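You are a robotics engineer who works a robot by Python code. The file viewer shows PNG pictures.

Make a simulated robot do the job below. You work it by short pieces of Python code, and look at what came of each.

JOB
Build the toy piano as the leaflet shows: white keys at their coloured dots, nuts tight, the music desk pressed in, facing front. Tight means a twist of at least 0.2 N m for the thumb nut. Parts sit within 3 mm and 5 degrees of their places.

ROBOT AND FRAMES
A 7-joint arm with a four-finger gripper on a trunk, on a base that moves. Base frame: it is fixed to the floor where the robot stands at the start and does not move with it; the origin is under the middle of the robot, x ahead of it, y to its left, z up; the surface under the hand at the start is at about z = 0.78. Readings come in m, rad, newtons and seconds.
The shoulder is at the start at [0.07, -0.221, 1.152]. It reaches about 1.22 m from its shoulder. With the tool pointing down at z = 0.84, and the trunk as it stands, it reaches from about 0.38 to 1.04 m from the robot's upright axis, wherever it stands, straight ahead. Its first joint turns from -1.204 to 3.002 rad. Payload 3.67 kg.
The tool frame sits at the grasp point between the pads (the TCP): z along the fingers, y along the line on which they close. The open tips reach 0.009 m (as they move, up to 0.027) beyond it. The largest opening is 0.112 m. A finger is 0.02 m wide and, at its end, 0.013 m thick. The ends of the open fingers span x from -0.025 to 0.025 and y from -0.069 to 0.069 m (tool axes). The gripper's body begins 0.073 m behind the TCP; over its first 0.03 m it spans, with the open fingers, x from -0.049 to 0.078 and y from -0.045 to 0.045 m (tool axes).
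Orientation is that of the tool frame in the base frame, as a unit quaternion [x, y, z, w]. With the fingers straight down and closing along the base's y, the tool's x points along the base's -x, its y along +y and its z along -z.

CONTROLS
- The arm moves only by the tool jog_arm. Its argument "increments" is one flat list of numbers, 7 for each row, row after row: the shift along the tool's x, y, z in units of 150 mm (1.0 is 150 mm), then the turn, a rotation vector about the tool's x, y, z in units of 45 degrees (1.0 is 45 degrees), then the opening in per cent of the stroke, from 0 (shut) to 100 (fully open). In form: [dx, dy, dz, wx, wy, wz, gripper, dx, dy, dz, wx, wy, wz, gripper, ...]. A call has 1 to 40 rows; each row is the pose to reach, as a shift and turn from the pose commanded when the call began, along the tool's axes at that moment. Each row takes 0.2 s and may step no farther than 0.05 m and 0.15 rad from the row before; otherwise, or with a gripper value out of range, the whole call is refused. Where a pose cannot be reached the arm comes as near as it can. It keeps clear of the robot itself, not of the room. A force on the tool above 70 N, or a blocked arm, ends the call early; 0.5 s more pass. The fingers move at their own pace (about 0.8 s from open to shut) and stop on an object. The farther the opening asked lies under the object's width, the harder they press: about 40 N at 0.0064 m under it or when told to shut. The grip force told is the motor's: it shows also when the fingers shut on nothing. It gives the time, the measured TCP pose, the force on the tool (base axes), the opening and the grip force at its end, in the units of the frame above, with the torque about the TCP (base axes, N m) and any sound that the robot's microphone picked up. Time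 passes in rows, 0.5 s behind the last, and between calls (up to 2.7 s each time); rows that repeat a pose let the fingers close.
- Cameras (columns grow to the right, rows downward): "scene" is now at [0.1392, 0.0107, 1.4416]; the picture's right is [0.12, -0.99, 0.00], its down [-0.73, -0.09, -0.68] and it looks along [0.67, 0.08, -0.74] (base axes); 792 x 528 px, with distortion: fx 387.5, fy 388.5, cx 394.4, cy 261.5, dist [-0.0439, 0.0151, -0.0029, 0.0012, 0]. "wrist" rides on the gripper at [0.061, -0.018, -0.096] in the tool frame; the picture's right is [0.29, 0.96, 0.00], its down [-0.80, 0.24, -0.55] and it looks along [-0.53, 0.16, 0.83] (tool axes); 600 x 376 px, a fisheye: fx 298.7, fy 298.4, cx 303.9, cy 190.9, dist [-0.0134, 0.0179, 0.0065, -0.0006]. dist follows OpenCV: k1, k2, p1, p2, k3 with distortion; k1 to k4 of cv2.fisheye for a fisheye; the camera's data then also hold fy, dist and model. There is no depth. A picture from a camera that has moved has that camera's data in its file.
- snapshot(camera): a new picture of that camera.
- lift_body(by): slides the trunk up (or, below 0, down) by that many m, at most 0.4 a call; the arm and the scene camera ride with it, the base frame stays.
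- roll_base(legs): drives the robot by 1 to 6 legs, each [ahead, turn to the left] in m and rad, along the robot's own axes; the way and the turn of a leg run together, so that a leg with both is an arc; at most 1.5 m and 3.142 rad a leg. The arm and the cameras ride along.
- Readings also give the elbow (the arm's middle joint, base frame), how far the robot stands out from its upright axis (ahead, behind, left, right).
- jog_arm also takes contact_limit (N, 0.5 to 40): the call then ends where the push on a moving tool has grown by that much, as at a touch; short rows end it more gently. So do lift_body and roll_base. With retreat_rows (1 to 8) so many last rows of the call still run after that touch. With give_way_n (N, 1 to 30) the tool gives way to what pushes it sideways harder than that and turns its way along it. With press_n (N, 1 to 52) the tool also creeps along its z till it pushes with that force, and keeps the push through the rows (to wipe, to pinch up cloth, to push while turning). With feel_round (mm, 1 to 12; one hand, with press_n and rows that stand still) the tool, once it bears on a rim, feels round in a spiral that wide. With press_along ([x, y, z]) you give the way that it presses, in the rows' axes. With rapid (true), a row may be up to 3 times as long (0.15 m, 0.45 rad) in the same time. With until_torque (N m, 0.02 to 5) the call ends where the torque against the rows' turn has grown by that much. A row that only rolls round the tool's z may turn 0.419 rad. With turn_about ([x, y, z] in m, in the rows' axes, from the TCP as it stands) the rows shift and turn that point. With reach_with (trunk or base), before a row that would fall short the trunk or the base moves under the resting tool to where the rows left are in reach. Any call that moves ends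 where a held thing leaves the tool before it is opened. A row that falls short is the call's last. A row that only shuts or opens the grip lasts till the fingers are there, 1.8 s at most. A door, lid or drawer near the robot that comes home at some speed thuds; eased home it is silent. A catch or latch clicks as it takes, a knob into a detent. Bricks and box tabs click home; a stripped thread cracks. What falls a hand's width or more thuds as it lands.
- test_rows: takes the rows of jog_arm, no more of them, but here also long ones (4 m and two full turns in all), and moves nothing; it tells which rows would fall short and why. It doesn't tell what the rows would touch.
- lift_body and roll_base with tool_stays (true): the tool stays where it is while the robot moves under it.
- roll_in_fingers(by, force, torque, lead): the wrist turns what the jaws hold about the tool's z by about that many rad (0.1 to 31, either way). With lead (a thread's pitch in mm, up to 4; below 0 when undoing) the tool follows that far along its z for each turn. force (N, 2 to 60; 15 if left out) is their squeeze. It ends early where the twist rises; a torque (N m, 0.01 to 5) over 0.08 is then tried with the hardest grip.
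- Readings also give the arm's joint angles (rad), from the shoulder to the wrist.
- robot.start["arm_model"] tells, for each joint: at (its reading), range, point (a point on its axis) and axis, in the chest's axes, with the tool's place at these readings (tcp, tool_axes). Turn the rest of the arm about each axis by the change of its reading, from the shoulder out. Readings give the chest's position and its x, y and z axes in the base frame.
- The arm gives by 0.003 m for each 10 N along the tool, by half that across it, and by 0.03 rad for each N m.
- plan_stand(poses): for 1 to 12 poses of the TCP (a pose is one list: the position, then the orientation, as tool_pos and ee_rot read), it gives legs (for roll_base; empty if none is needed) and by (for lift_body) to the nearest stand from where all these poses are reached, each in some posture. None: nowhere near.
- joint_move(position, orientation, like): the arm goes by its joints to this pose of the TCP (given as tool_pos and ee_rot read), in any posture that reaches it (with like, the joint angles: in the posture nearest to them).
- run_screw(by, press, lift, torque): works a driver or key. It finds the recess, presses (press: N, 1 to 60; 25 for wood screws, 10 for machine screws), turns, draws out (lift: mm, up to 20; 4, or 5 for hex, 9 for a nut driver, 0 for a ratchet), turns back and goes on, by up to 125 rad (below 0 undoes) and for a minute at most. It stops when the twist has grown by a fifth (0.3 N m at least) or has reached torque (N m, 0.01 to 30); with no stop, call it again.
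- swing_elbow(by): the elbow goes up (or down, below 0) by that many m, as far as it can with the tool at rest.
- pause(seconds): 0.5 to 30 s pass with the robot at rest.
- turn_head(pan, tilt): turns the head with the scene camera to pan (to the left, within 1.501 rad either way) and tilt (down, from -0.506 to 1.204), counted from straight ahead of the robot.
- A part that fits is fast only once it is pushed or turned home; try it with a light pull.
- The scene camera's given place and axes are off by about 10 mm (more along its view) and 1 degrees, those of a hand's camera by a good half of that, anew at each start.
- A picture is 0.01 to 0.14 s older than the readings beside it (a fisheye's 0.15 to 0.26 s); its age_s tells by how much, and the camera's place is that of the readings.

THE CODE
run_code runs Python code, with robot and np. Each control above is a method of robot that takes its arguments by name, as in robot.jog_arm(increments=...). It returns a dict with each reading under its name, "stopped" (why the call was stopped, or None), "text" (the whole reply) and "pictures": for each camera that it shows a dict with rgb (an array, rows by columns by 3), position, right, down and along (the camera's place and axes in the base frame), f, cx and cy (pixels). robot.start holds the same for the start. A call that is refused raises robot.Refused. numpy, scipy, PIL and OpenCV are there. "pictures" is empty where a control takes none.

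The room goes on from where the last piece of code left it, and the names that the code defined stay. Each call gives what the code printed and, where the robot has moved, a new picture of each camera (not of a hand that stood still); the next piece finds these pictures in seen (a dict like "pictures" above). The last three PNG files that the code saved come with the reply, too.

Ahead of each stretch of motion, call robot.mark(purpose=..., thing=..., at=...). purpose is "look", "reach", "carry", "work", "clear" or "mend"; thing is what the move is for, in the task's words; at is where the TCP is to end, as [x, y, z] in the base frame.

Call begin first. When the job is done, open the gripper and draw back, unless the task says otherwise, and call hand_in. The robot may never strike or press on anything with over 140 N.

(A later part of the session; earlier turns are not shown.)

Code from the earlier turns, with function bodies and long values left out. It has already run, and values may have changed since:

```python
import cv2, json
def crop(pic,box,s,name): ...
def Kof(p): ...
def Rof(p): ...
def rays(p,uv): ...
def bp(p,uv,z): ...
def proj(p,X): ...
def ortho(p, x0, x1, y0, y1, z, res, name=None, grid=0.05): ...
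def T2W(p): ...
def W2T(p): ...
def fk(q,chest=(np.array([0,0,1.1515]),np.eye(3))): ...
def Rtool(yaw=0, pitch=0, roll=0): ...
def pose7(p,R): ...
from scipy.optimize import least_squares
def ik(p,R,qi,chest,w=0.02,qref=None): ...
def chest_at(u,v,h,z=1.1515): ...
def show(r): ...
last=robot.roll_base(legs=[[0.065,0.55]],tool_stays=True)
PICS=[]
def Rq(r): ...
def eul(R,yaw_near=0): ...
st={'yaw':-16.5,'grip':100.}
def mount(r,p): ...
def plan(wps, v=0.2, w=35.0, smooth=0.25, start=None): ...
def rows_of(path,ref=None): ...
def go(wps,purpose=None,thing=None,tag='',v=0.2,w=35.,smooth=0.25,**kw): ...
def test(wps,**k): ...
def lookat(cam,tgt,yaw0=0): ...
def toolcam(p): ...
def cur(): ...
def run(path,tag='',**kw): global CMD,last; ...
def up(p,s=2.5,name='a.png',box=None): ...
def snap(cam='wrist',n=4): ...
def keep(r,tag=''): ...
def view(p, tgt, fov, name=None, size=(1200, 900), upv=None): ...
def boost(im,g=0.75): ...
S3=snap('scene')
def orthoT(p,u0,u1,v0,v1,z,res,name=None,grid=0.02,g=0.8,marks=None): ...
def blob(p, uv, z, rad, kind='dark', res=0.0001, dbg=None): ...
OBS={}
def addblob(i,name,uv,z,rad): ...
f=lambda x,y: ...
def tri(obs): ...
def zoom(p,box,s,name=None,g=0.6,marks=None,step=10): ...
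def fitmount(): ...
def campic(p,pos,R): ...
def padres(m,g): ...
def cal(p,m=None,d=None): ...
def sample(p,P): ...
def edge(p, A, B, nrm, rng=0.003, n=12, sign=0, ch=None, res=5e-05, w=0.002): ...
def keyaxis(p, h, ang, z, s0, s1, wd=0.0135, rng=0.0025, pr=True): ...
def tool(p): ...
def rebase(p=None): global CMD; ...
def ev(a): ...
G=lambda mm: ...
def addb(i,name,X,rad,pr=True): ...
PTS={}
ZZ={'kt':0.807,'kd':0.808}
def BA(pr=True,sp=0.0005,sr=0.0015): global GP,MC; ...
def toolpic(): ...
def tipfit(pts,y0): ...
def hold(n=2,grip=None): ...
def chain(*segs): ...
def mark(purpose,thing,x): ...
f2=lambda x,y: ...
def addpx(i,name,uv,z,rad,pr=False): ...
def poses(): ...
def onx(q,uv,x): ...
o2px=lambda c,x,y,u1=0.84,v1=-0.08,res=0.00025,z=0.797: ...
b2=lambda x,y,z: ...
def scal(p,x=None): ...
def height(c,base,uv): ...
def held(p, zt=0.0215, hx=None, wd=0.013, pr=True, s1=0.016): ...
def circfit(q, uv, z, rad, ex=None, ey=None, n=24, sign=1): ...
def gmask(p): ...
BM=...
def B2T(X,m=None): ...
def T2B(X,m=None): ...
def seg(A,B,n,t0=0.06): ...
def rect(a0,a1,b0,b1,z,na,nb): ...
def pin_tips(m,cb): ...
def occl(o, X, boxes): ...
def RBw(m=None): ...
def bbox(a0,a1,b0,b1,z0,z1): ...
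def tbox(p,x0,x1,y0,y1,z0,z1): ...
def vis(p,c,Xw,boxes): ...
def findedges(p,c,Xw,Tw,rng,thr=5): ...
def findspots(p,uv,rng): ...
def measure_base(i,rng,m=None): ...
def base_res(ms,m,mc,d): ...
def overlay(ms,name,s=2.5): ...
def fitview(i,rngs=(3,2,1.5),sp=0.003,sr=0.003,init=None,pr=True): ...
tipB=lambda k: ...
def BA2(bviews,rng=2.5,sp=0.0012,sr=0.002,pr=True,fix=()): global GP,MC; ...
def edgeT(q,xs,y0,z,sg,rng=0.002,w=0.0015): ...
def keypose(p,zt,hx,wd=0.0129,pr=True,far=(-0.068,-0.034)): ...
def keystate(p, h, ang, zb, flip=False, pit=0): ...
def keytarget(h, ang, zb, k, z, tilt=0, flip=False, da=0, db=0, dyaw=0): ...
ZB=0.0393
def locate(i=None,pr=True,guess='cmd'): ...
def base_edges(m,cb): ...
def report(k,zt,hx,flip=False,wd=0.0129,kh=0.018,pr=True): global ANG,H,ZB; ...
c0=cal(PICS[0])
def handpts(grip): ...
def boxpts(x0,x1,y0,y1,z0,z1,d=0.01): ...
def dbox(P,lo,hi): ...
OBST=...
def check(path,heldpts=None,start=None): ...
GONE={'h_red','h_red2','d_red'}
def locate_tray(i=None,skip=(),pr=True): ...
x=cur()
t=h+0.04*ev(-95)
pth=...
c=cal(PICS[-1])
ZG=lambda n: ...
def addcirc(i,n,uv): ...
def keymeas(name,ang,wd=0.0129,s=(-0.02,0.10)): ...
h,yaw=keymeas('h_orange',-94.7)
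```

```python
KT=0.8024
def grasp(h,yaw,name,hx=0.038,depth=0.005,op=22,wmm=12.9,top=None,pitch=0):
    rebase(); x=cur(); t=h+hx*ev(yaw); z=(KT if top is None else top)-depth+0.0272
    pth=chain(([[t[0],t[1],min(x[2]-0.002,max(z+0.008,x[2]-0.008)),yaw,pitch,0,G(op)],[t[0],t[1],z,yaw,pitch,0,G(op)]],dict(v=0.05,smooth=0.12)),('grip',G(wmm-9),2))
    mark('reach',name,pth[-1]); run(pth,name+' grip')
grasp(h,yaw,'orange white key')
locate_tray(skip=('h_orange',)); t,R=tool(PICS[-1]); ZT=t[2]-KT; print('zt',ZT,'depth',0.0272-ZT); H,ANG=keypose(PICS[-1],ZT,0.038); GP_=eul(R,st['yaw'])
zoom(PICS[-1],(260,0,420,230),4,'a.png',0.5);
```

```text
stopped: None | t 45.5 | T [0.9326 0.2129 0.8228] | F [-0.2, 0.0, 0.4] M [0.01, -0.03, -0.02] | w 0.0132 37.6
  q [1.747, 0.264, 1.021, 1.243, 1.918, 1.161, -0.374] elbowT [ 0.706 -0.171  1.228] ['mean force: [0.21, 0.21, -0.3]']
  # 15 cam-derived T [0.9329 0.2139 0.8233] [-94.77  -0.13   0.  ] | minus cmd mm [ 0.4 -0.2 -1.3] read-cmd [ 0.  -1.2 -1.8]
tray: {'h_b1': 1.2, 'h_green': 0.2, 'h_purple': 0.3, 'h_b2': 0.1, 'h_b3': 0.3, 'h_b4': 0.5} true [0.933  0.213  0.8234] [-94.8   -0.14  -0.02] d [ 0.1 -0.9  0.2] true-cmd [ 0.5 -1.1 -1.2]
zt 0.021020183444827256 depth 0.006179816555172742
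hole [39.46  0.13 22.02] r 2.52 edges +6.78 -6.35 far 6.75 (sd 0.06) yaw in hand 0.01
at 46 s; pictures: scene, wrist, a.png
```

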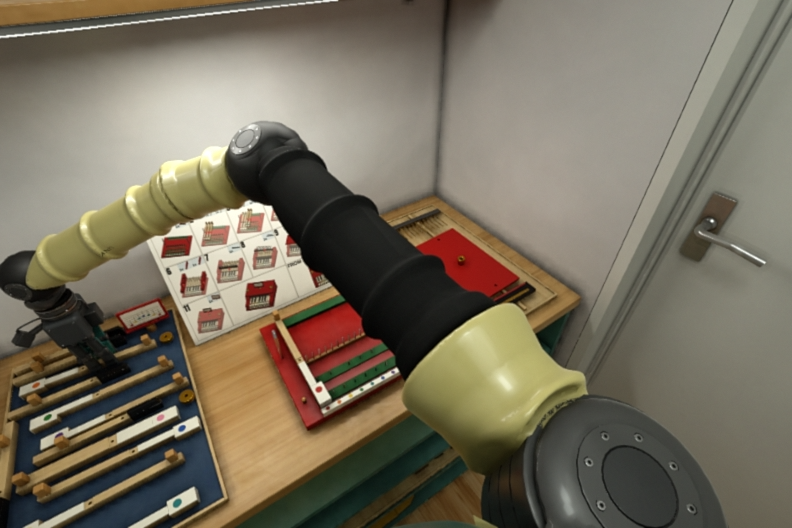

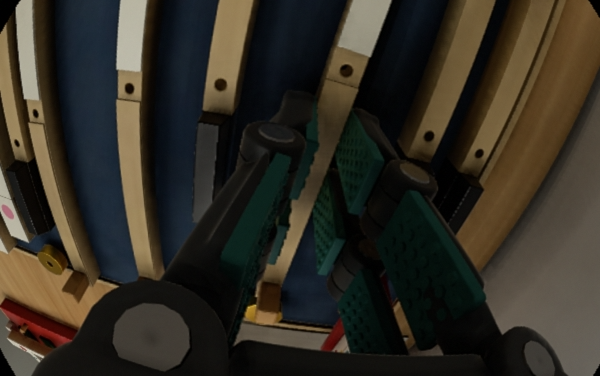

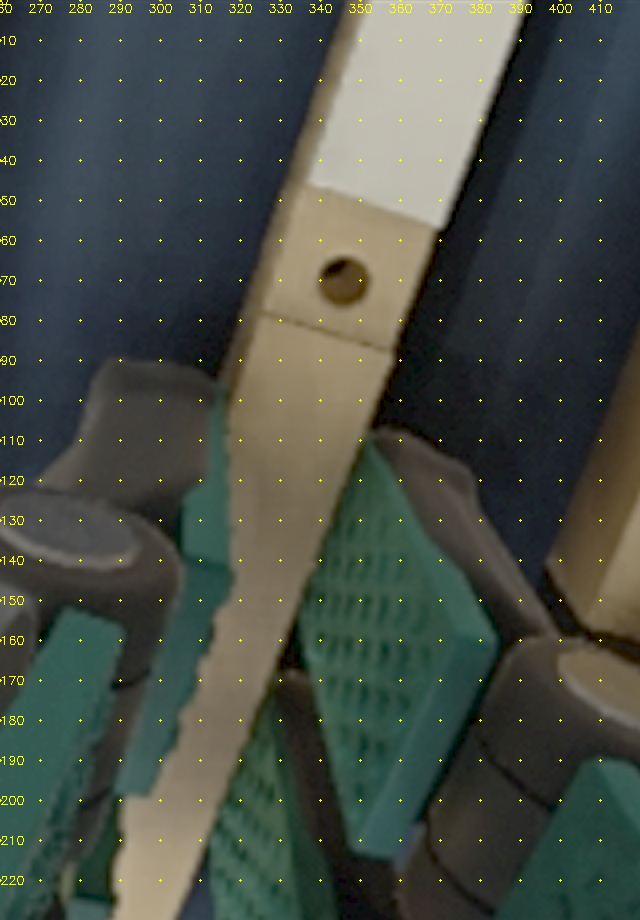

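```python
PLACED=[0]
def keyboxes(p,flip=False,wd=0.009):
    bs=[tbox(p,-0.16 if flip else -0.11,0.11 if flip else 0.16,-wd,wd,0.02,0.042)] if p['w']<0.024 and p.get('holding',True) else []
    for k in p['placed']:
        b=BM['p%d'%k]; w_=0.0085 if k<12 else 0.0135; bs+=[bbox(-0.11,0.146,b-w_,b+w_,0.805,0.8255),bbox(0.075 if k in(1,3,6,8,10) else 0.118,0.138,b-0.008,b+0.008,0.82,0.846),bbox(-0.111,-0.065,b-0.018,b+0.018,0.805,0.8255)]
        if k in(1,3,6,8,10): bs.append(bbox(-0.066,-0.008,b-0.008,b+0.008,0.82,0.837))
    return bs
def setboxes(flip=False,wd=0.009,holding=True):
    p=PICS[-1]; p['placed']=list(PLACED); p['holding']=holding; p['boxes']=lambda p,f=flip,w=wd:keyboxes(p,f,w)
KEYPTS=boxpts(-0.105,0.15,-0.012,0.012,0.021,0.04)
rebase(); x=cur(); GONE|={'h_orange','d_orange'}
tg=keytarget(H,ANG,ZT+0.018,2,0.836,tilt=5,db=-0.004)
pth=plan([[x[0],x[1],0.87,x[3],0,0,None,0.12],[0.80,0.14,0.935,-85,0,0,None],[0.72,-0.05,0.95,-32,0,0,None],[tg[0]-0.005,tg[1]-0.003,0.935,tg[3],2,0,None],tg+[None,0.08]],v=0.2,w=38)
check(pth,KEYPTS); mark('carry','orange white key',pth[-1]); run(pth,'orange hover')
setboxes(); ms=report(2,ZT,H[0]); overlay(ms,'a.png',2)
```

```text
rows 23 clearance mm: {'hand-desk': (28, 0.0), 'hand-rodL': (28, 17.2), 'held-desk': (22, 0.0), 'held-leaflet': (31, 4.6), 'held-rodL': (15, 16.9)}
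stopped: None | t 51.2 | T [ 0.7112 -0.1579  0.8777] | F [0.1, -0.1, -0.8] M [-0.05, 0.0, 0.03] | w 0.0132 38.1
  q [2.047, 1.14, 0.888, 2.227, 1.497, 1.239, -1.803] elbowT [ 0.525 -0.587  1.244] []
  # 16 cam-derived T [ 0.7109 -0.1578  0.8783] [-2.12  4.69 -0.13] | minus cmd mm [-0.7  4.  -0. ] read-cmd [-0.4  3.9 -0.6]
located: inliers 135/139 tips 11 mad 0.10 true [ 0.7091 -0.1605  0.8779] [-2.06  4.65 -0.14] d [-1.8 -2.7 -0.4] [0.01 0.04 0.06] true-cmd [-2.5  1.3 -0.4]
hole [39.42  0.18 22.02] r 2.52 edges +6.90 -6.25 far 6.55 (sd 0.11) yaw in hand 0.21
>> hole off pin mm [-2.79 -2.76] z 0.8358 yaw -0.03 pitch 4.65  front pin off -2.72
at 51 s; pictures: scene, wrist, a.png
```

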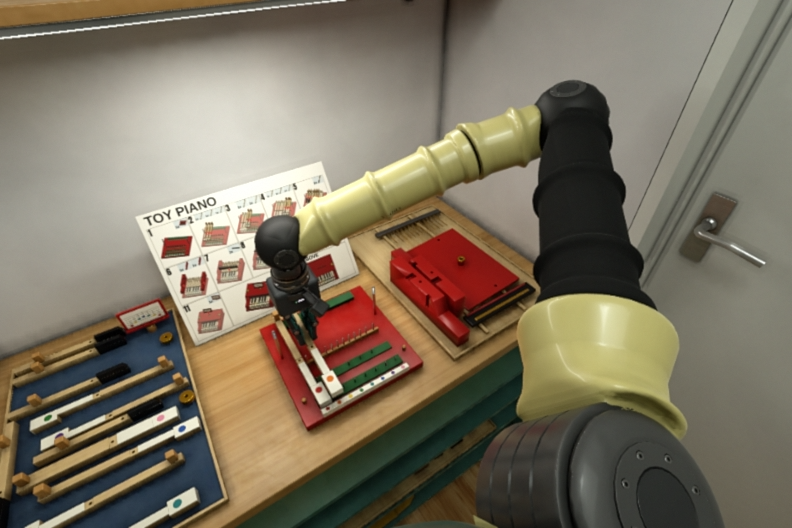

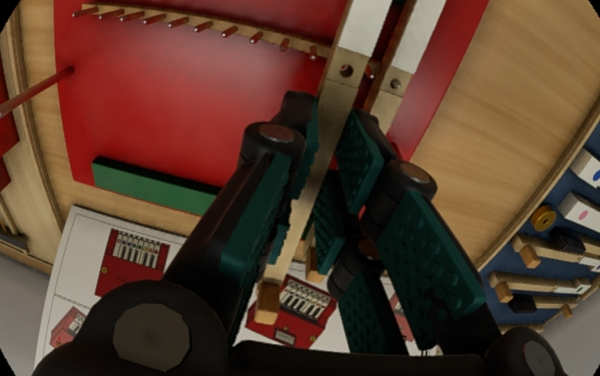

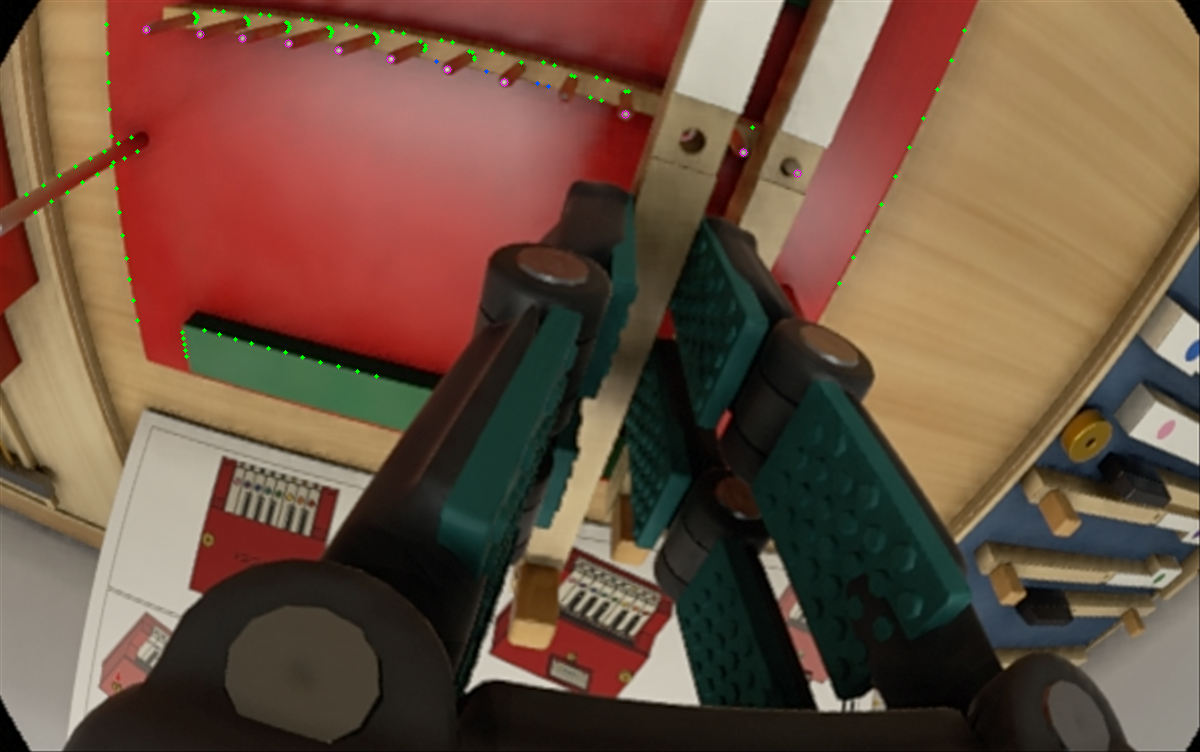

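```python
def onpin(k,name,flip=False,gain=0.88,ang=None,zmid=0.821,lim=4,tilt1=3.0,side=-0.002):
    rebase(); x=cur(); a_=ANG if ang is None else ang
    Hb,ya,pi_=keystate(PICS[-1],H,a_,ZB,flip); ea,eb=Hb[0],Hb[1]-BM['p%d'%k]
    da,db=(1-gain)*ea,(1-gain)*eb; dy=0.4*ya; tl=abs(x[4])
    w1=keytarget(H,a_,ZB,k,0.8308,tl,flip,da,min(eb,side) if side else db,dy); w2=keytarget(H,a_,ZB,k,0.8302,tl,flip,da,db,dy); w3=keytarget(H,a_,ZB,k,zmid,tilt1,flip,da+0.0002,db,dy)
    for w_ in(w1,w2,w3): w_[5]=x[5]*0.5
    go([w1+[None],w2+[None,0.01],w3+[None]],'carry',name+' onto its pin',tag=name+' on pin',v=0.02,smooth=0.08,contact_limit=lim)
onpin(2,'orange white key',ang=0.1)
setboxes(); ms=report(2,ZT,H[0]); crop(snap('scene'),(250,280,370,430),6,'b.png')
```

```text
stopped: None | t 52.9 | T [ 0.7149 -0.1572  0.8623] | F [-1.3, 0.9, 0.4] M [0.01, -0.02, -0.03] | w 0.0132 37.7
  q [2.023, 1.121, 0.88, 2.203, 1.503, 1.218, -1.813] elbowT [ 0.532 -0.578  1.243] []
  # 17 cam-derived T [ 0.7148 -0.1569  0.8625] [-2.07  3.52 -0.13] | minus cmd mm [1.8 1.3 0.5] read-cmd [1.8 1.  0.3]
located: inliers 123/128 tips 12 mad 0.10 true [ 0.7138 -0.1577  0.8616] [-2.1   3.53 -0.04] d [-1.  -0.8 -0.9] [-0.08 -0.   -0.04] true-cmd [ 0.7  0.5 -0.5]
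hole [39.45  0.18 22.02] r 2.53 edges +6.90 -6.28 far 6.65 (sd 0.11) yaw in hand 0.15
>> hole off pin mm [0.92 0.17] z 0.8202 yaw -0.01 pitch 3.53  front pin off 0.18
at 53 s; pictures: scene, wrist, b.png
```

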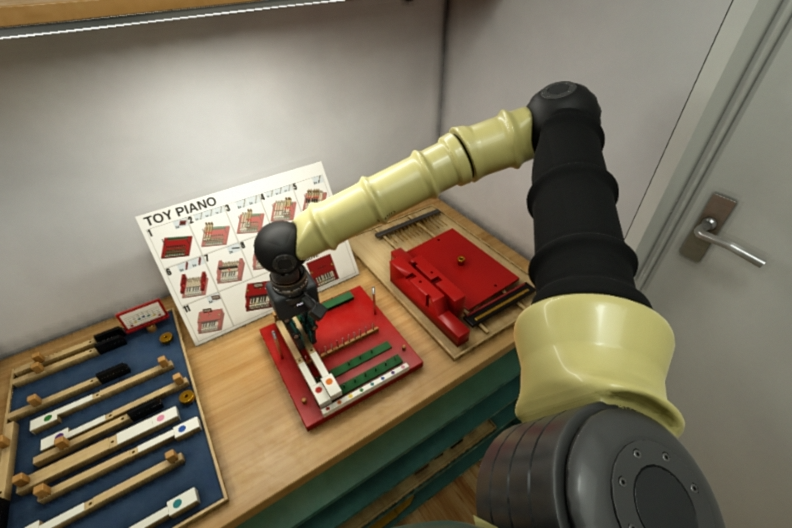

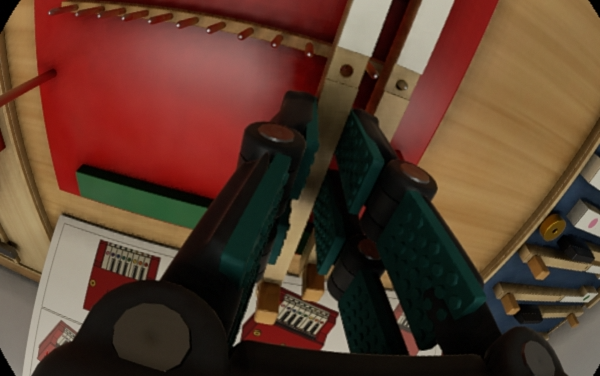

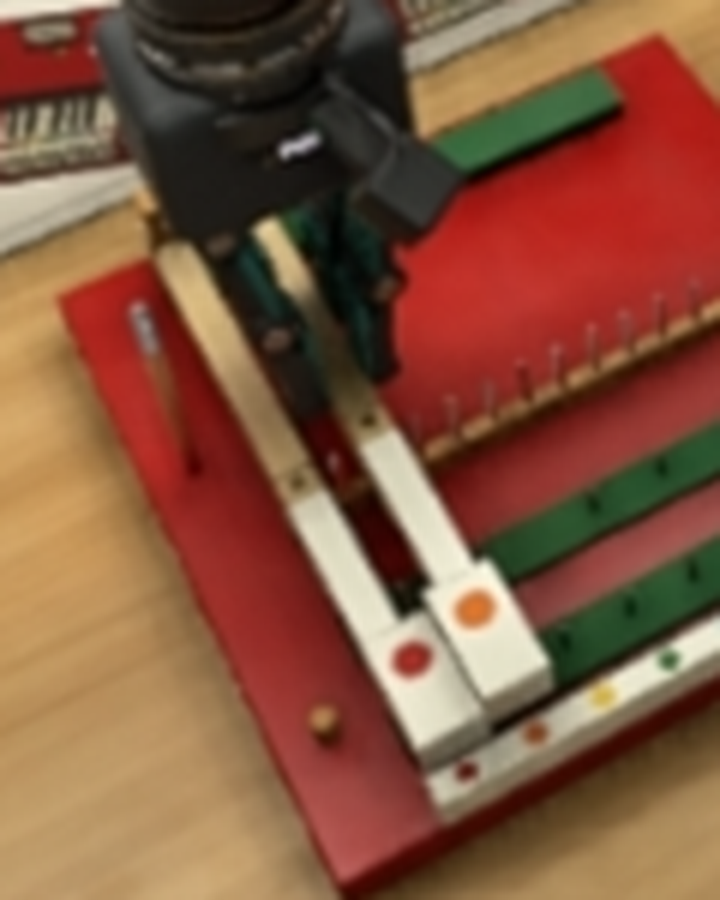

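```python
def seat(k,name,z=0.809,tilt=1.5,flip=False,ang=None,lim=3,gain=0.7):
    rebase(); x=cur(); a_=ANG if ang is None else ang
    Hb,ya,pi_=keystate(PICS[-1],H,a_,ZB,flip); ea,eb=Hb[0],Hb[1]-BM['p%d'%k]
    w=keytarget(H,a_,ZB,k,z,tilt,flip,(1-gain)*ea+0.0001,(1-gain)*eb,0.5*ya); w[5]=x[5]
    w0=list(x[:6]+(np.array(w)-x[:6])*[1,1,0.25,1,0.25,1]); w0[0]=x[0]+0.4*(w[0]-x[0])
    go([w0+[None],w+[None]],'carry',name+' down onto its front pin',tag=name+' seat',v=0.025,smooth=0.08,contact_limit=lim)
seat(2,'orange white key',ang=0.12)
setboxes(); ms=report(2,ZT,H[0]); zoom(PICS[-1],(280,0,440,160),5,'a.png',0.6); crop(snap('scene'),(250,280,370,430),6,'b.png')
```

```text
stopped: None | t 54.0 | T [ 0.7159 -0.159   0.8503] | F [-0.4, -2.2, -0.3] M [0.0, 0.02, 0.07] | w 0.0132 37.9
  q [2.004, 1.108, 0.874, 2.178, 1.531, 1.206, -1.836] elbowT [ 0.539 -0.577  1.241] []
  # 18 cam-derived T [ 0.7156 -0.156   0.8482] [-2.06  1.35 -0.11] | minus cmd mm [ 0.9  1.9 -0.8] read-cmd [ 1.3 -1.1  1.3]
located: inliers 118/120 tips 12 mad 0.11 true [ 0.7142 -0.1579  0.8513] [-2.04  1.72  0.14] d [-1.3 -1.9  3.1] [-0.27 -0.36  0.01] true-cmd [-0.4 -0.   2.3]
hole [39.45  0.18 22.02] r 2.53 edges +6.88 -6.23 far 6.65 (sd 0.05) yaw in hand 0.13
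>> hole off pin mm [ 0.08 -0.12] z 0.8111 yaw 0.06 pitch 1.72  front pin off -0.22
at 54 s; pictures: scene, wrist, a.png, b.png
```

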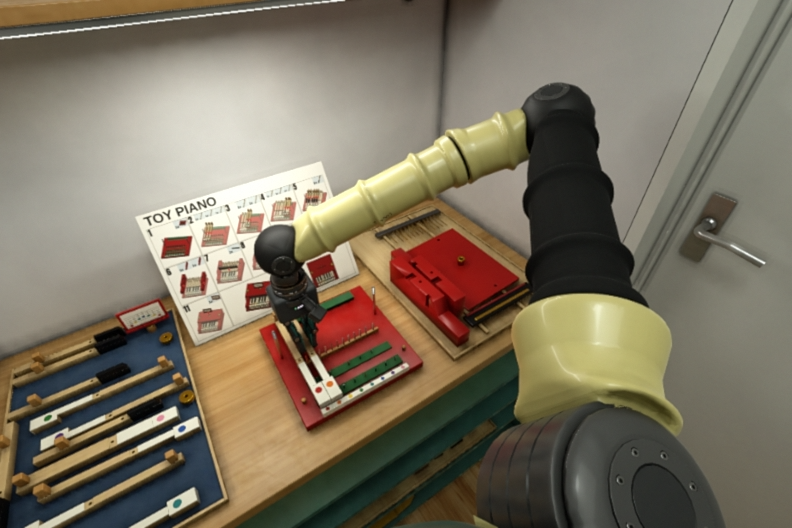

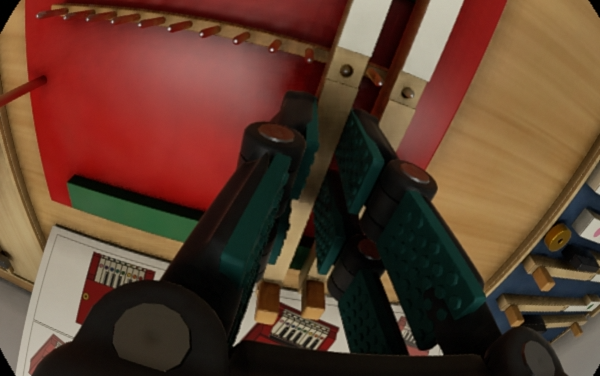

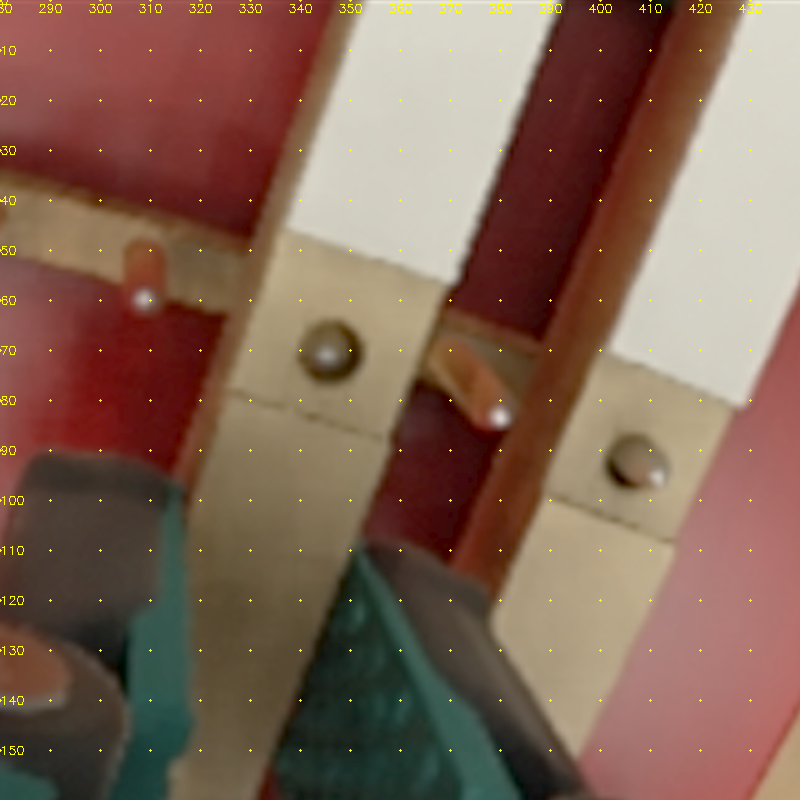

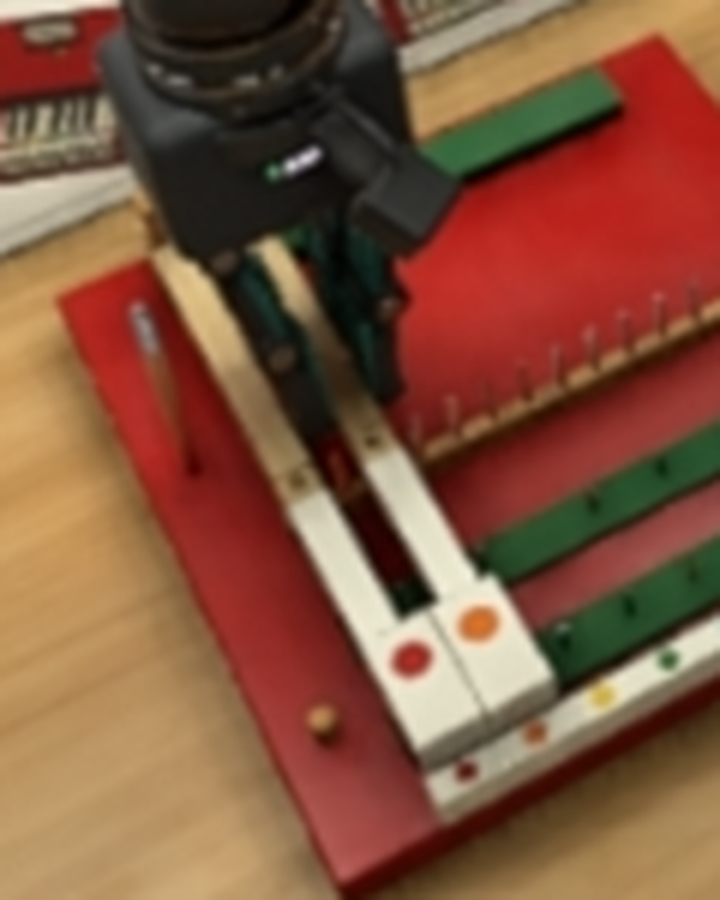

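```python
def release(k,name,op=17,zup=0.905,flip=False,dv=0):
    rebase(); x=cur()
    pth=chain(('grip',G(op),1),([[x[0],x[1],x[2]+0.02,None,None,None,G(op)],[x[0],x[1]+dv,zup,None,None,None,G(op)]],dict(v=0.12,smooth=0.15)))
    mark('clear',name,pth[-1]); run(pth,name+' done'); PLACED.append(k); setboxes(flip,holding=False); ms=locate()
    c=cal(PICS[-1]); orthoT(c,0.6,0.84,-0.34,-0.08,0.8246,0.00025,'a.png',0.02); crop(snap('scene'),(250,270,430,435),5,'b.png')
release(2,'orange white key')
```

```text
stopped: None | t 55.6 | T [ 0.7165 -0.1588  0.9029] | F [0.2, 0.2, 0.4] M [-0.03, 0.01, 0.01] | w 0.0171 0.0
  q [2.063, 1.134, 0.923, 2.19, 1.6, 1.286, -1.854] elbowT [ 0.525 -0.586  1.253] []
  # 19 cam-derived T [ 0.7165 -0.1594  0.9021] [-2.41  1.45 -0.13] | minus cmd mm [ 2.3 -1.5 -2.9] read-cmd [ 2.3 -1.  -2.1]
located: inliers 127/131 tips 13 mad 0.10 true [ 0.7151 -0.158   0.9   ] [-2.43  1.53 -0.18] d [-1.5  1.4 -2.2] [ 0.05 -0.08 -0.01] true-cmd [ 0.8 -0.1 -5. ]
at 56 s; pictures: scene, wrist, a.png, b.png
```

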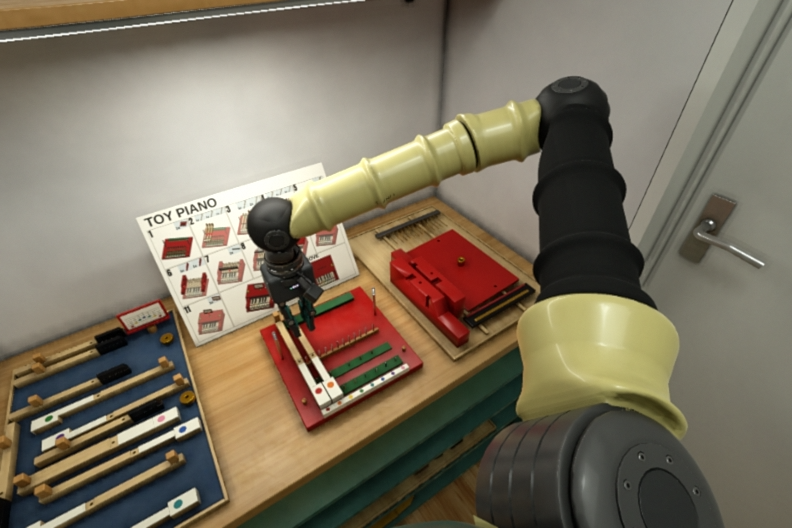

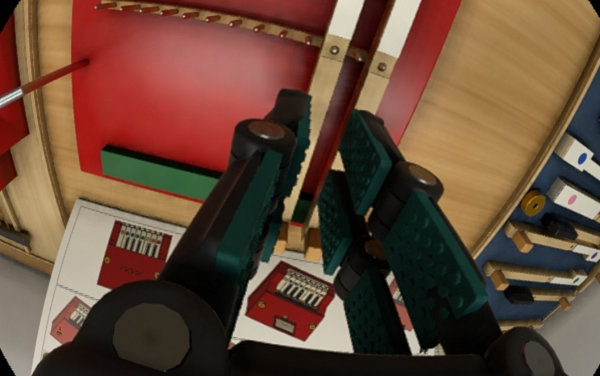

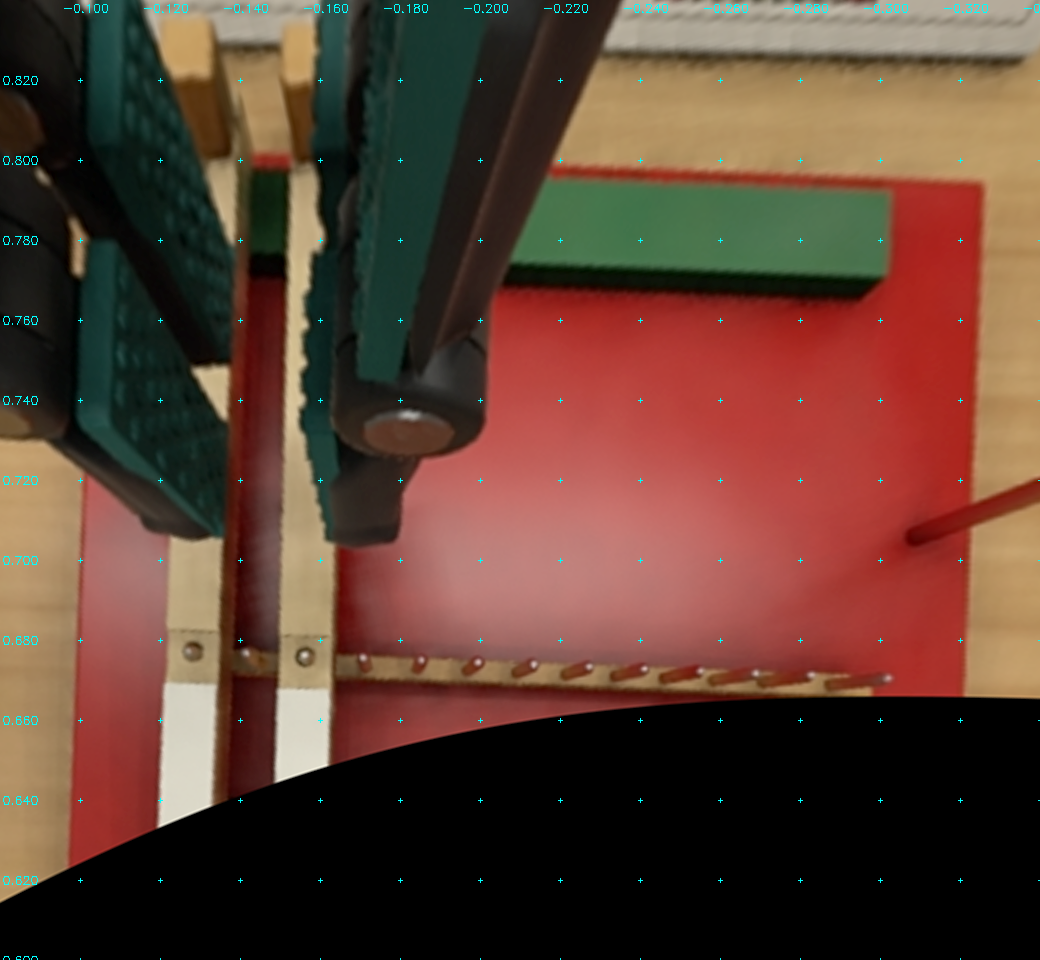

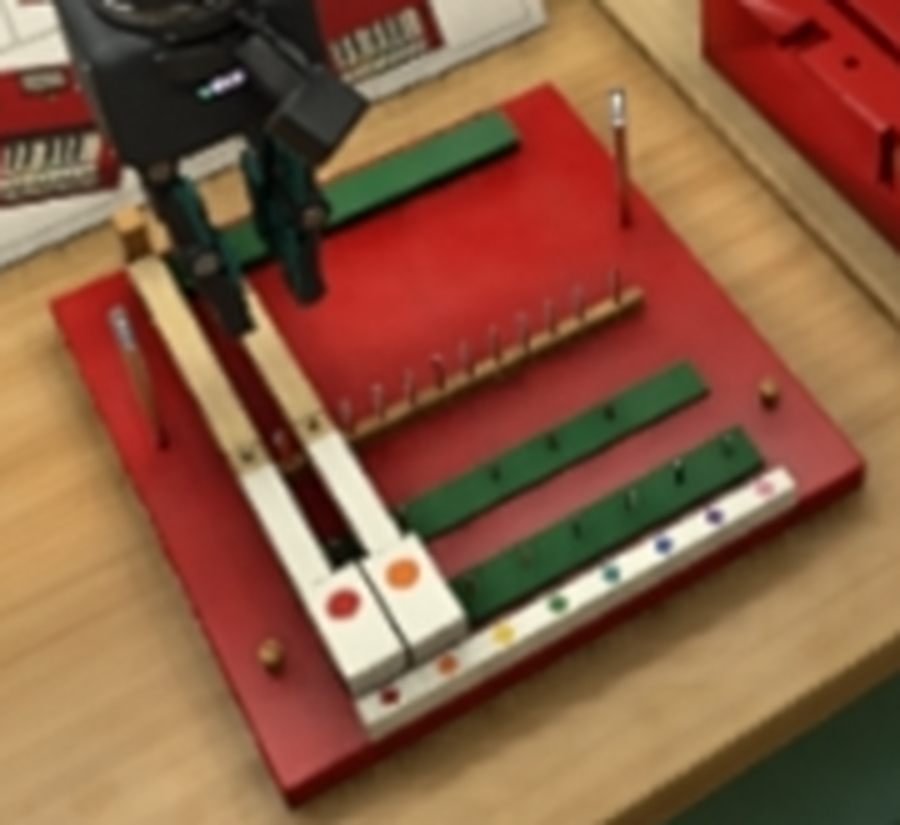

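```python
def reach(name,label,ang,op=22,hx=0.038,zpre=0.843,via=None):
    rebase(); x=cur(); h=PTS[name]; t=h+hx*ev(ang)
    wp=[[x[0]+0.1*(t[0]-x[0]),max(x[1]+0.01,-0.15) if x[1]<-0.16 else x[1]+0.01,0.935,x[3]+0.12*(ang-x[3]),0,0,G(op)],[x[0]+0.45*(t[0]-x[0]),-0.02,0.935,x[3]+0.5*(ang-x[3]),0,0,G(op)],[t[0],t[1],0.885,ang,0,0,G(op)],[t[0],t[1],zpre,ang,0,0,G(op),0.1]] if via is None else via+[[t[0],t[1],0.885,ang,0,0,G(op)],[t[0],t[1],zpre,ang,0,0,G(op),0.1]]
    pth=plan(wp,v=0.2,w=38); check(pth); mark('reach',label,pth[-1]); run(pth,label+' pre'); locate_tray(skip=(name,))
reach('h_yellow','yellow white key',-92)
h,yaw=keymeas('h_yellow',-92)
```

```text
rows 16 clearance mm: {'hand-rodL': (21, 2.4)}
stopped: None | t 59.3 | T [0.6344 0.2204 0.8466] | F [0.1, 0.7, -0.1] M [0.01, 0.03, 0.01] | w 0.0215 0.1
  q [1.906, 0.305, 1.025, 1.965, 1.731, 1.051, 0.243] elbowT [ 0.688 -0.199  1.301] []
  # 20 cam-derived T [0.6336 0.2202 0.8458] [-91.9    0.08   0.37] | minus cmd mm [-0.5  0.2  2.8] read-cmd [0.3 0.4 3.6]
tray: {'h_b1': 0.3, 'h_green': 0.1, 'h_pink': 0.0, 'h_purple': 0.2, 'h_teal': 0.3} true [0.6332 0.2204 0.8466] [-91.88   0.08   0.38] d [-0.5  0.2  0.8] true-cmd [-1.   0.4  3.6]
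h_yellow hole [0.6354 0.2581 0.8011] r 2.48 moved [-0.   0.1 -0. ] half width 6.55 res 0.02 tool yaw wanted -92.06
at 59 s; pictures: scene, wrist
```

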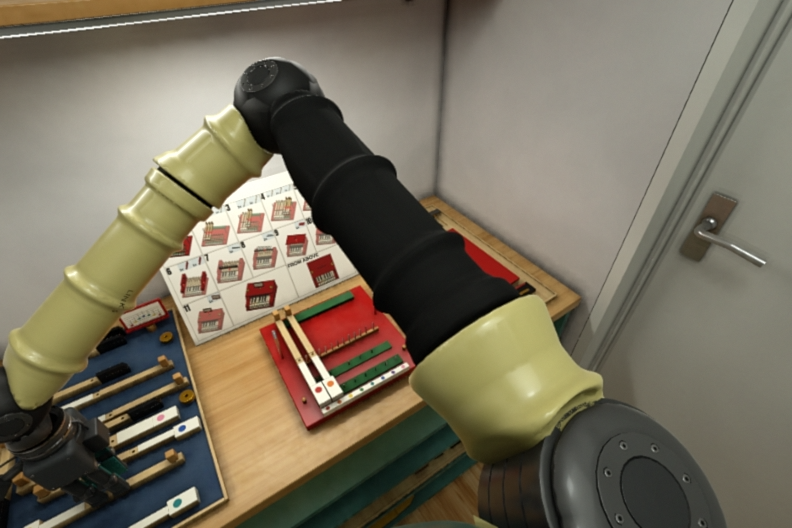

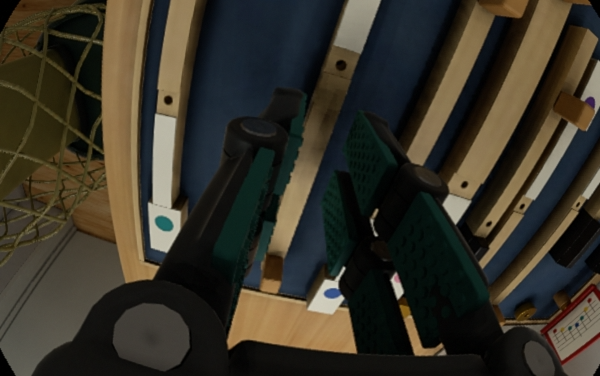

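```python
def gripped(name,hx=0.038,wd=0.0129):
    global ZT,H,ANG,ANG0
    locate_tray(skip=(name,)); t,R=tool(PICS[-1]); ZT=t[2]-KT; print('zt %.4f depth %.1f'%(ZT,(0.0272-ZT)*1e3)); H,ANG=keypose(PICS[-1],ZT,hx,wd); ANG0=ANG
    return abs(last['gripper_width']-wd)<0.002 and 0.003<0.0272-ZT<0.008
def carry(k,name,label,flip=False,db=-0.004,tilt=5,zh=0.836):
    global GONE
    rebase(); x=cur(); GONE|={name,'d'+name[1:]}
    tg=keytarget(H,ANG,ZT+0.018,k,zh,tilt=tilt,flip=flip,db=db); y0,y1=x[3],tg[3]
    far=x[0]>0.78
    wp=[[x[0],x[1],0.872,y0,0,0,None,0.12],[min(x[0],0.78) if far else x[0]+0.3*(tg[0]-x[0]),0.12,0.94,y0+(0.1 if far else 0.22)*(y1-y0),0,0,None],[0.5*(tg[0]+min(x[0],0.72)),-0.06,0.95,y0+0.68*(y1-y0),0,0,None],[tg[0],tg[1]-0.002,0.925,y1,0.4*tg[4],0,None],tg+[None,0.08]]
    pth=plan(wp,v=0.2,w=38); check(pth,KEYPTS*([-1,1,1] if flip else 1)+([2*H[0],0,0] if flip else 0)); mark('carry',label,pth[-1]); run(pth,label+' hover'); setboxes(flip)
grasp(h,yaw,'yellow white key')
if gripped('h_yellow'):
    carry(4,'h_yellow','yellow white key'); ms=report(4,ZT,H[0])
```

```text
stopped: None | t 60.9 | T [0.6348 0.219  0.8247] | F [0.0, 0.3, 0.0] M [-0.03, -0.06, 0.0] | w 0.0132 37.1
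  q [1.883, 0.293, 1.002, 1.955, 1.7, 1.031, 0.257] elbowT [ 0.694 -0.191  1.287] ['mean force: [0.16, -0.04, 0.06]']
  # 21 cam-derived T [0.6341 0.2214 0.8243] [-91.84   0.15   0.01] | minus cmd mm [ 0.   1.3 -0.3] read-cmd [ 0.7 -1.1  0.1]
tray: {'h_b1': 0.2, 'h_pink': 0.1, 'h_purple': 0.1, 'h_teal': 0.1} true [0.6348 0.2199 0.8247] [-91.83   0.15   0.01] d [ 0.7 -1.5  0.4] true-cmd [ 0.7 -0.2  0.1]
zt 0.0223 depth 4.9
hole [38.37  0.11 23.29] r 2.48 edges +6.75 -6.40 far 6.40 (sd 0.04) yaw in hand 0.20
rows 19 clearance mm: {'hand-rodL': (27, 13.2), 'held-wallL': (35, 1.0), 'held-rodL': (15, 13.0)}
stopped: None | t 65.0 | T [ 0.708  -0.1903  0.8793] | F [-0.3, 1.0, -0.6] M [0.0, -0.08, -0.02] | w 0.0132 38.1
  q [2.08, 1.211, 0.866, 2.243, 1.48, 1.267, -1.855] elbowT [ 0.498 -0.61   1.233] []
  # 22 cam-derived T [ 0.7078 -0.1896  0.8786] [-2.11  5.08  0.25] | minus cmd mm [-1.5  0.8 -0.8] read-cmd [-1.3  0.1 -0.2]
located: inliers 117/126 tips 11 mad 0.13 true [ 0.7061 -0.1925  0.8815] [-1.91  4.8   0.16] d [-1.8 -2.9  2.9] [0.1  0.28 0.2 ] true-cmd [-3.3 -2.1  2. ]
hole [38.3   0.08 23.29] r 2.50 edges +6.80 -6.30 far 6.35 (sd 0.10) yaw in hand 0.26
>> hole off pin mm [-3.25 -6.41] z 0.8382 yaw 0.07 pitch 4.80  front pin off -6.53
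at 65 s; pictures: scene, wrist
```

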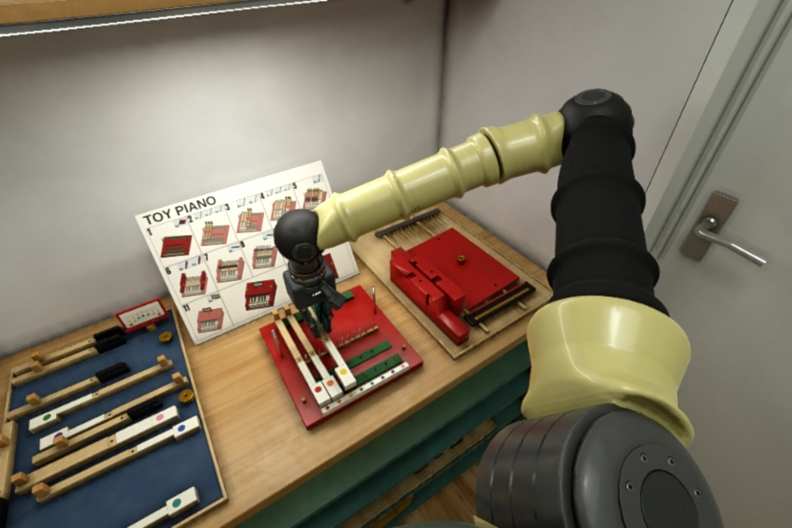

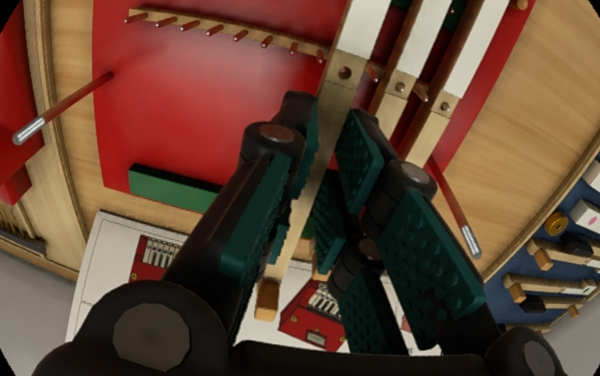

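```python
print(last['chest position'],last['chest axes'],last['trunk travel left (down, up)'])
p=snap(); a=PICS[-1]['rgb'][:180,20:250].mean(2).astype(np.float32); b=p['rgb'][:180,20:250].mean(2).astype(np.float32); print('wrist shift',cv2.phaseCorrelate(a,b)[0],[round(q['sd'],1) for q in PICS[1:]])
s_=snap('scene')
for box in((20,330,150,420),(150,200,200,330),(690,180,780,280)):
    a=S3['rgb'][box[1]:box[3],box[0]:box[2]].mean(2).astype(np.float32); b=s_['rgb'][box[1]:box[3],box[0]:box[2]].mean(2).astype(np.float32); print(np.round(cv2.phaseCorrelate(a,b,cv2.createHanningWindow(a.shape[::-1],cv2.CV_32F))[0],2))
print(s_['position']-S3['position'])
overlay(ms,'a.png',2.5)
```

```text
[0.0632, 0.0176, 1.1518] [[0.8561, 0.5167, -0.0004], [-0.5167, 0.8561, 0.0005], [0.0005, -0.0002, 1.0]] [-0.602, 0.238]
wrist shift (0.009840959719923603, -0.006506741714730424) [np.float64(1.6), np.float64(3.1), np.float64(2.2), np.float64(1.8), np.float64(2.2), np.float64(1.1), np.float64(2.7), np.float64(2.7), np.float64(4.2), np.float64(4.5), np.float64(5.3), np.float64(3.1), np.float64(2.2), np.float64(3.7), np.float64(2.4), np.float64(3.4), np.float64(1.5), np.float64(1.1), np.float64(4.7), np.float64(1.8), np.float64(1.4), np.float64(5.6)]
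[-0.04 -0.09]
[0.01 0.5 ]
[ 0.09 -0.3 ]
[ 0.0001  0.0003 -0.0006]
at 65 s; pictures: a.png
```

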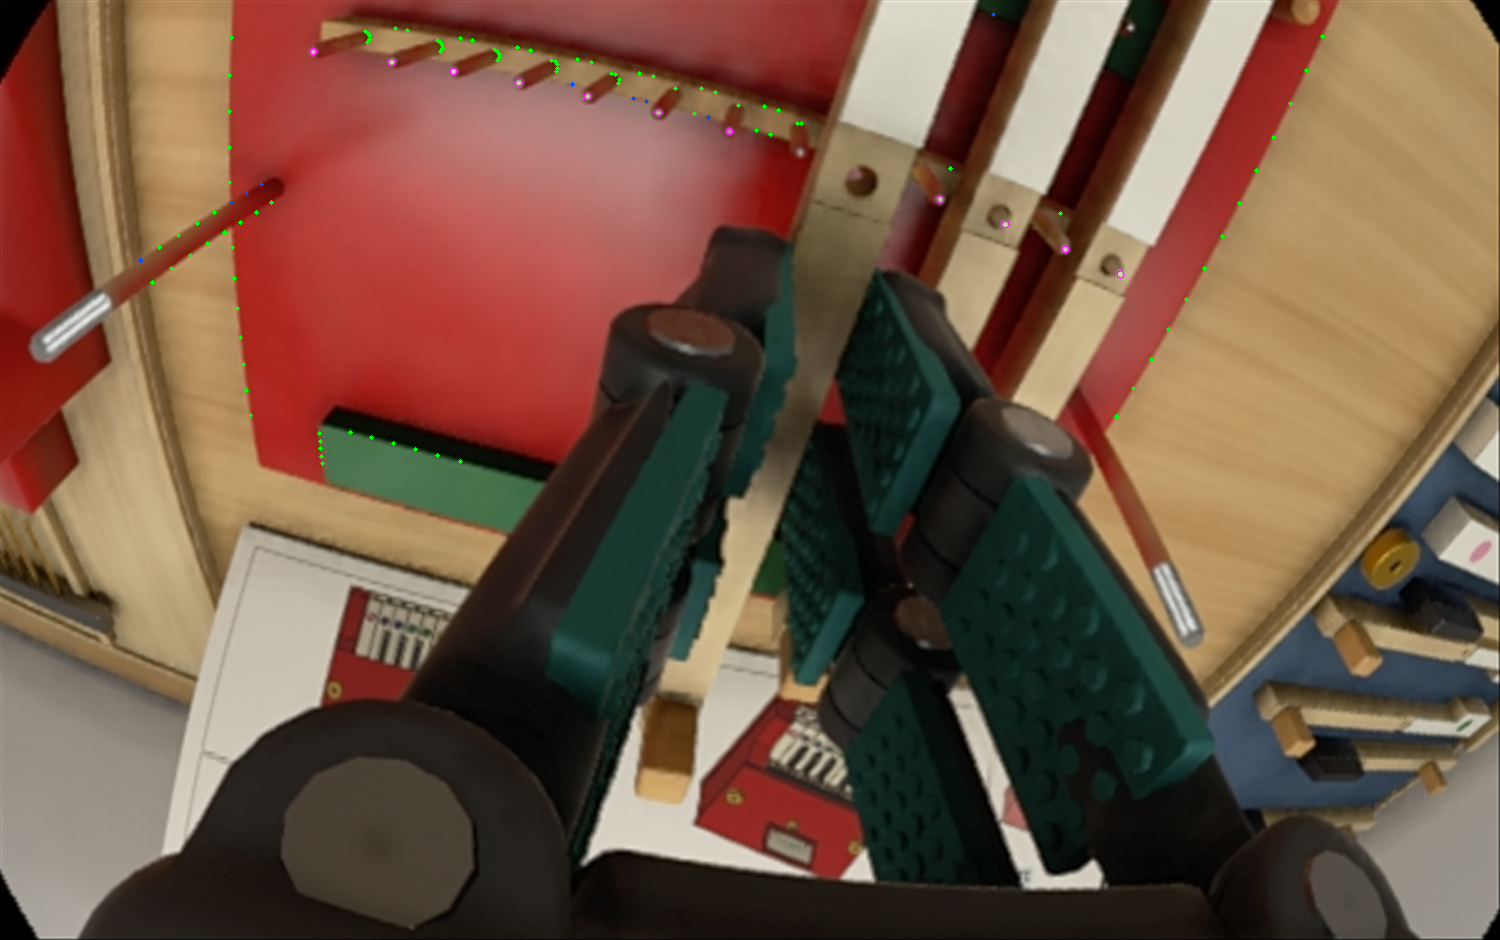

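```python
def onpin(k,name,flip=False,ang=None,zmid=0.821,lim=4,tilt1=3.0,side=-0.0025):
    rebase(); x=cur(); a_=(ANG+ANG0+0.15)/3 if ang is None else ang
    Hb,ya,pi_=keystate(PICS[-1],H,a_,ZB,flip); ea,eb=Hb[0],Hb[1]-BM['p%d'%k]
    da,db=np.clip(0.15*ea,-4e-4,4e-4),np.clip(0.15*eb,-4e-4,4e-4); dy=0.4*ya; tl=abs(x[4])
    w1=keytarget(H,a_,ZB,k,0.8312,tl,flip,da,side if side else db,dy); w2=keytarget(H,a_,ZB,k,0.8303,tl,flip,da,db,dy); w3=keytarget(H,a_,ZB,k,zmid,tilt1,flip,da,db,dy)
    for w_ in(w1,w2,w3): w_[5]=x[5]*0.5
    go([w1+[None],w2+[None,0.01],w3+[None]],'carry',name+' onto its pin',tag=name+' on pin',v=0.02,smooth=0.08,contact_limit=lim)
    setboxes(flip,WD/2+0.0025); return report(k,ZT,H[0],flip,WD)
WD=0.0129
ms=onpin(4,'yellow white key')
```

```text
stopped: None | t 66.7 | T [ 0.7127 -0.1867  0.8608] | F [-0.7, -2.0, 0.4] M [-0.07, -0.02, 0.03] | w 0.0132 37.1
  q [2.051, 1.185, 0.857, 2.213, 1.492, 1.236, -1.862] elbowT [ 0.51  -0.601  1.235] []
  # 23 cam-derived T [ 0.7132 -0.1856  0.8609] [-2.17  3.65 -0.14] | minus cmd mm [ 2.7  1.2 -2.3] read-cmd [ 2.2  0.1 -2.4]
located: inliers 118/125 tips 11 mad 0.11 true [ 0.7107 -0.1865  0.8627] [-1.93  3.49 -0.08] d [-2.5 -0.9  1.8] [-0.06  0.16  0.24] true-cmd [ 0.2  0.4 -0.5]
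hole [38.36  0.09 23.29] r 2.51 edges +6.80 -6.30 far 6.45 (sd 0.10) yaw in hand 0.20
>> hole off pin mm [ 0.07 -0.01] z 0.8201 yaw 0.11 pitch 3.49  front pin off -0.20
at 67 s; pictures: scene, wrist
```

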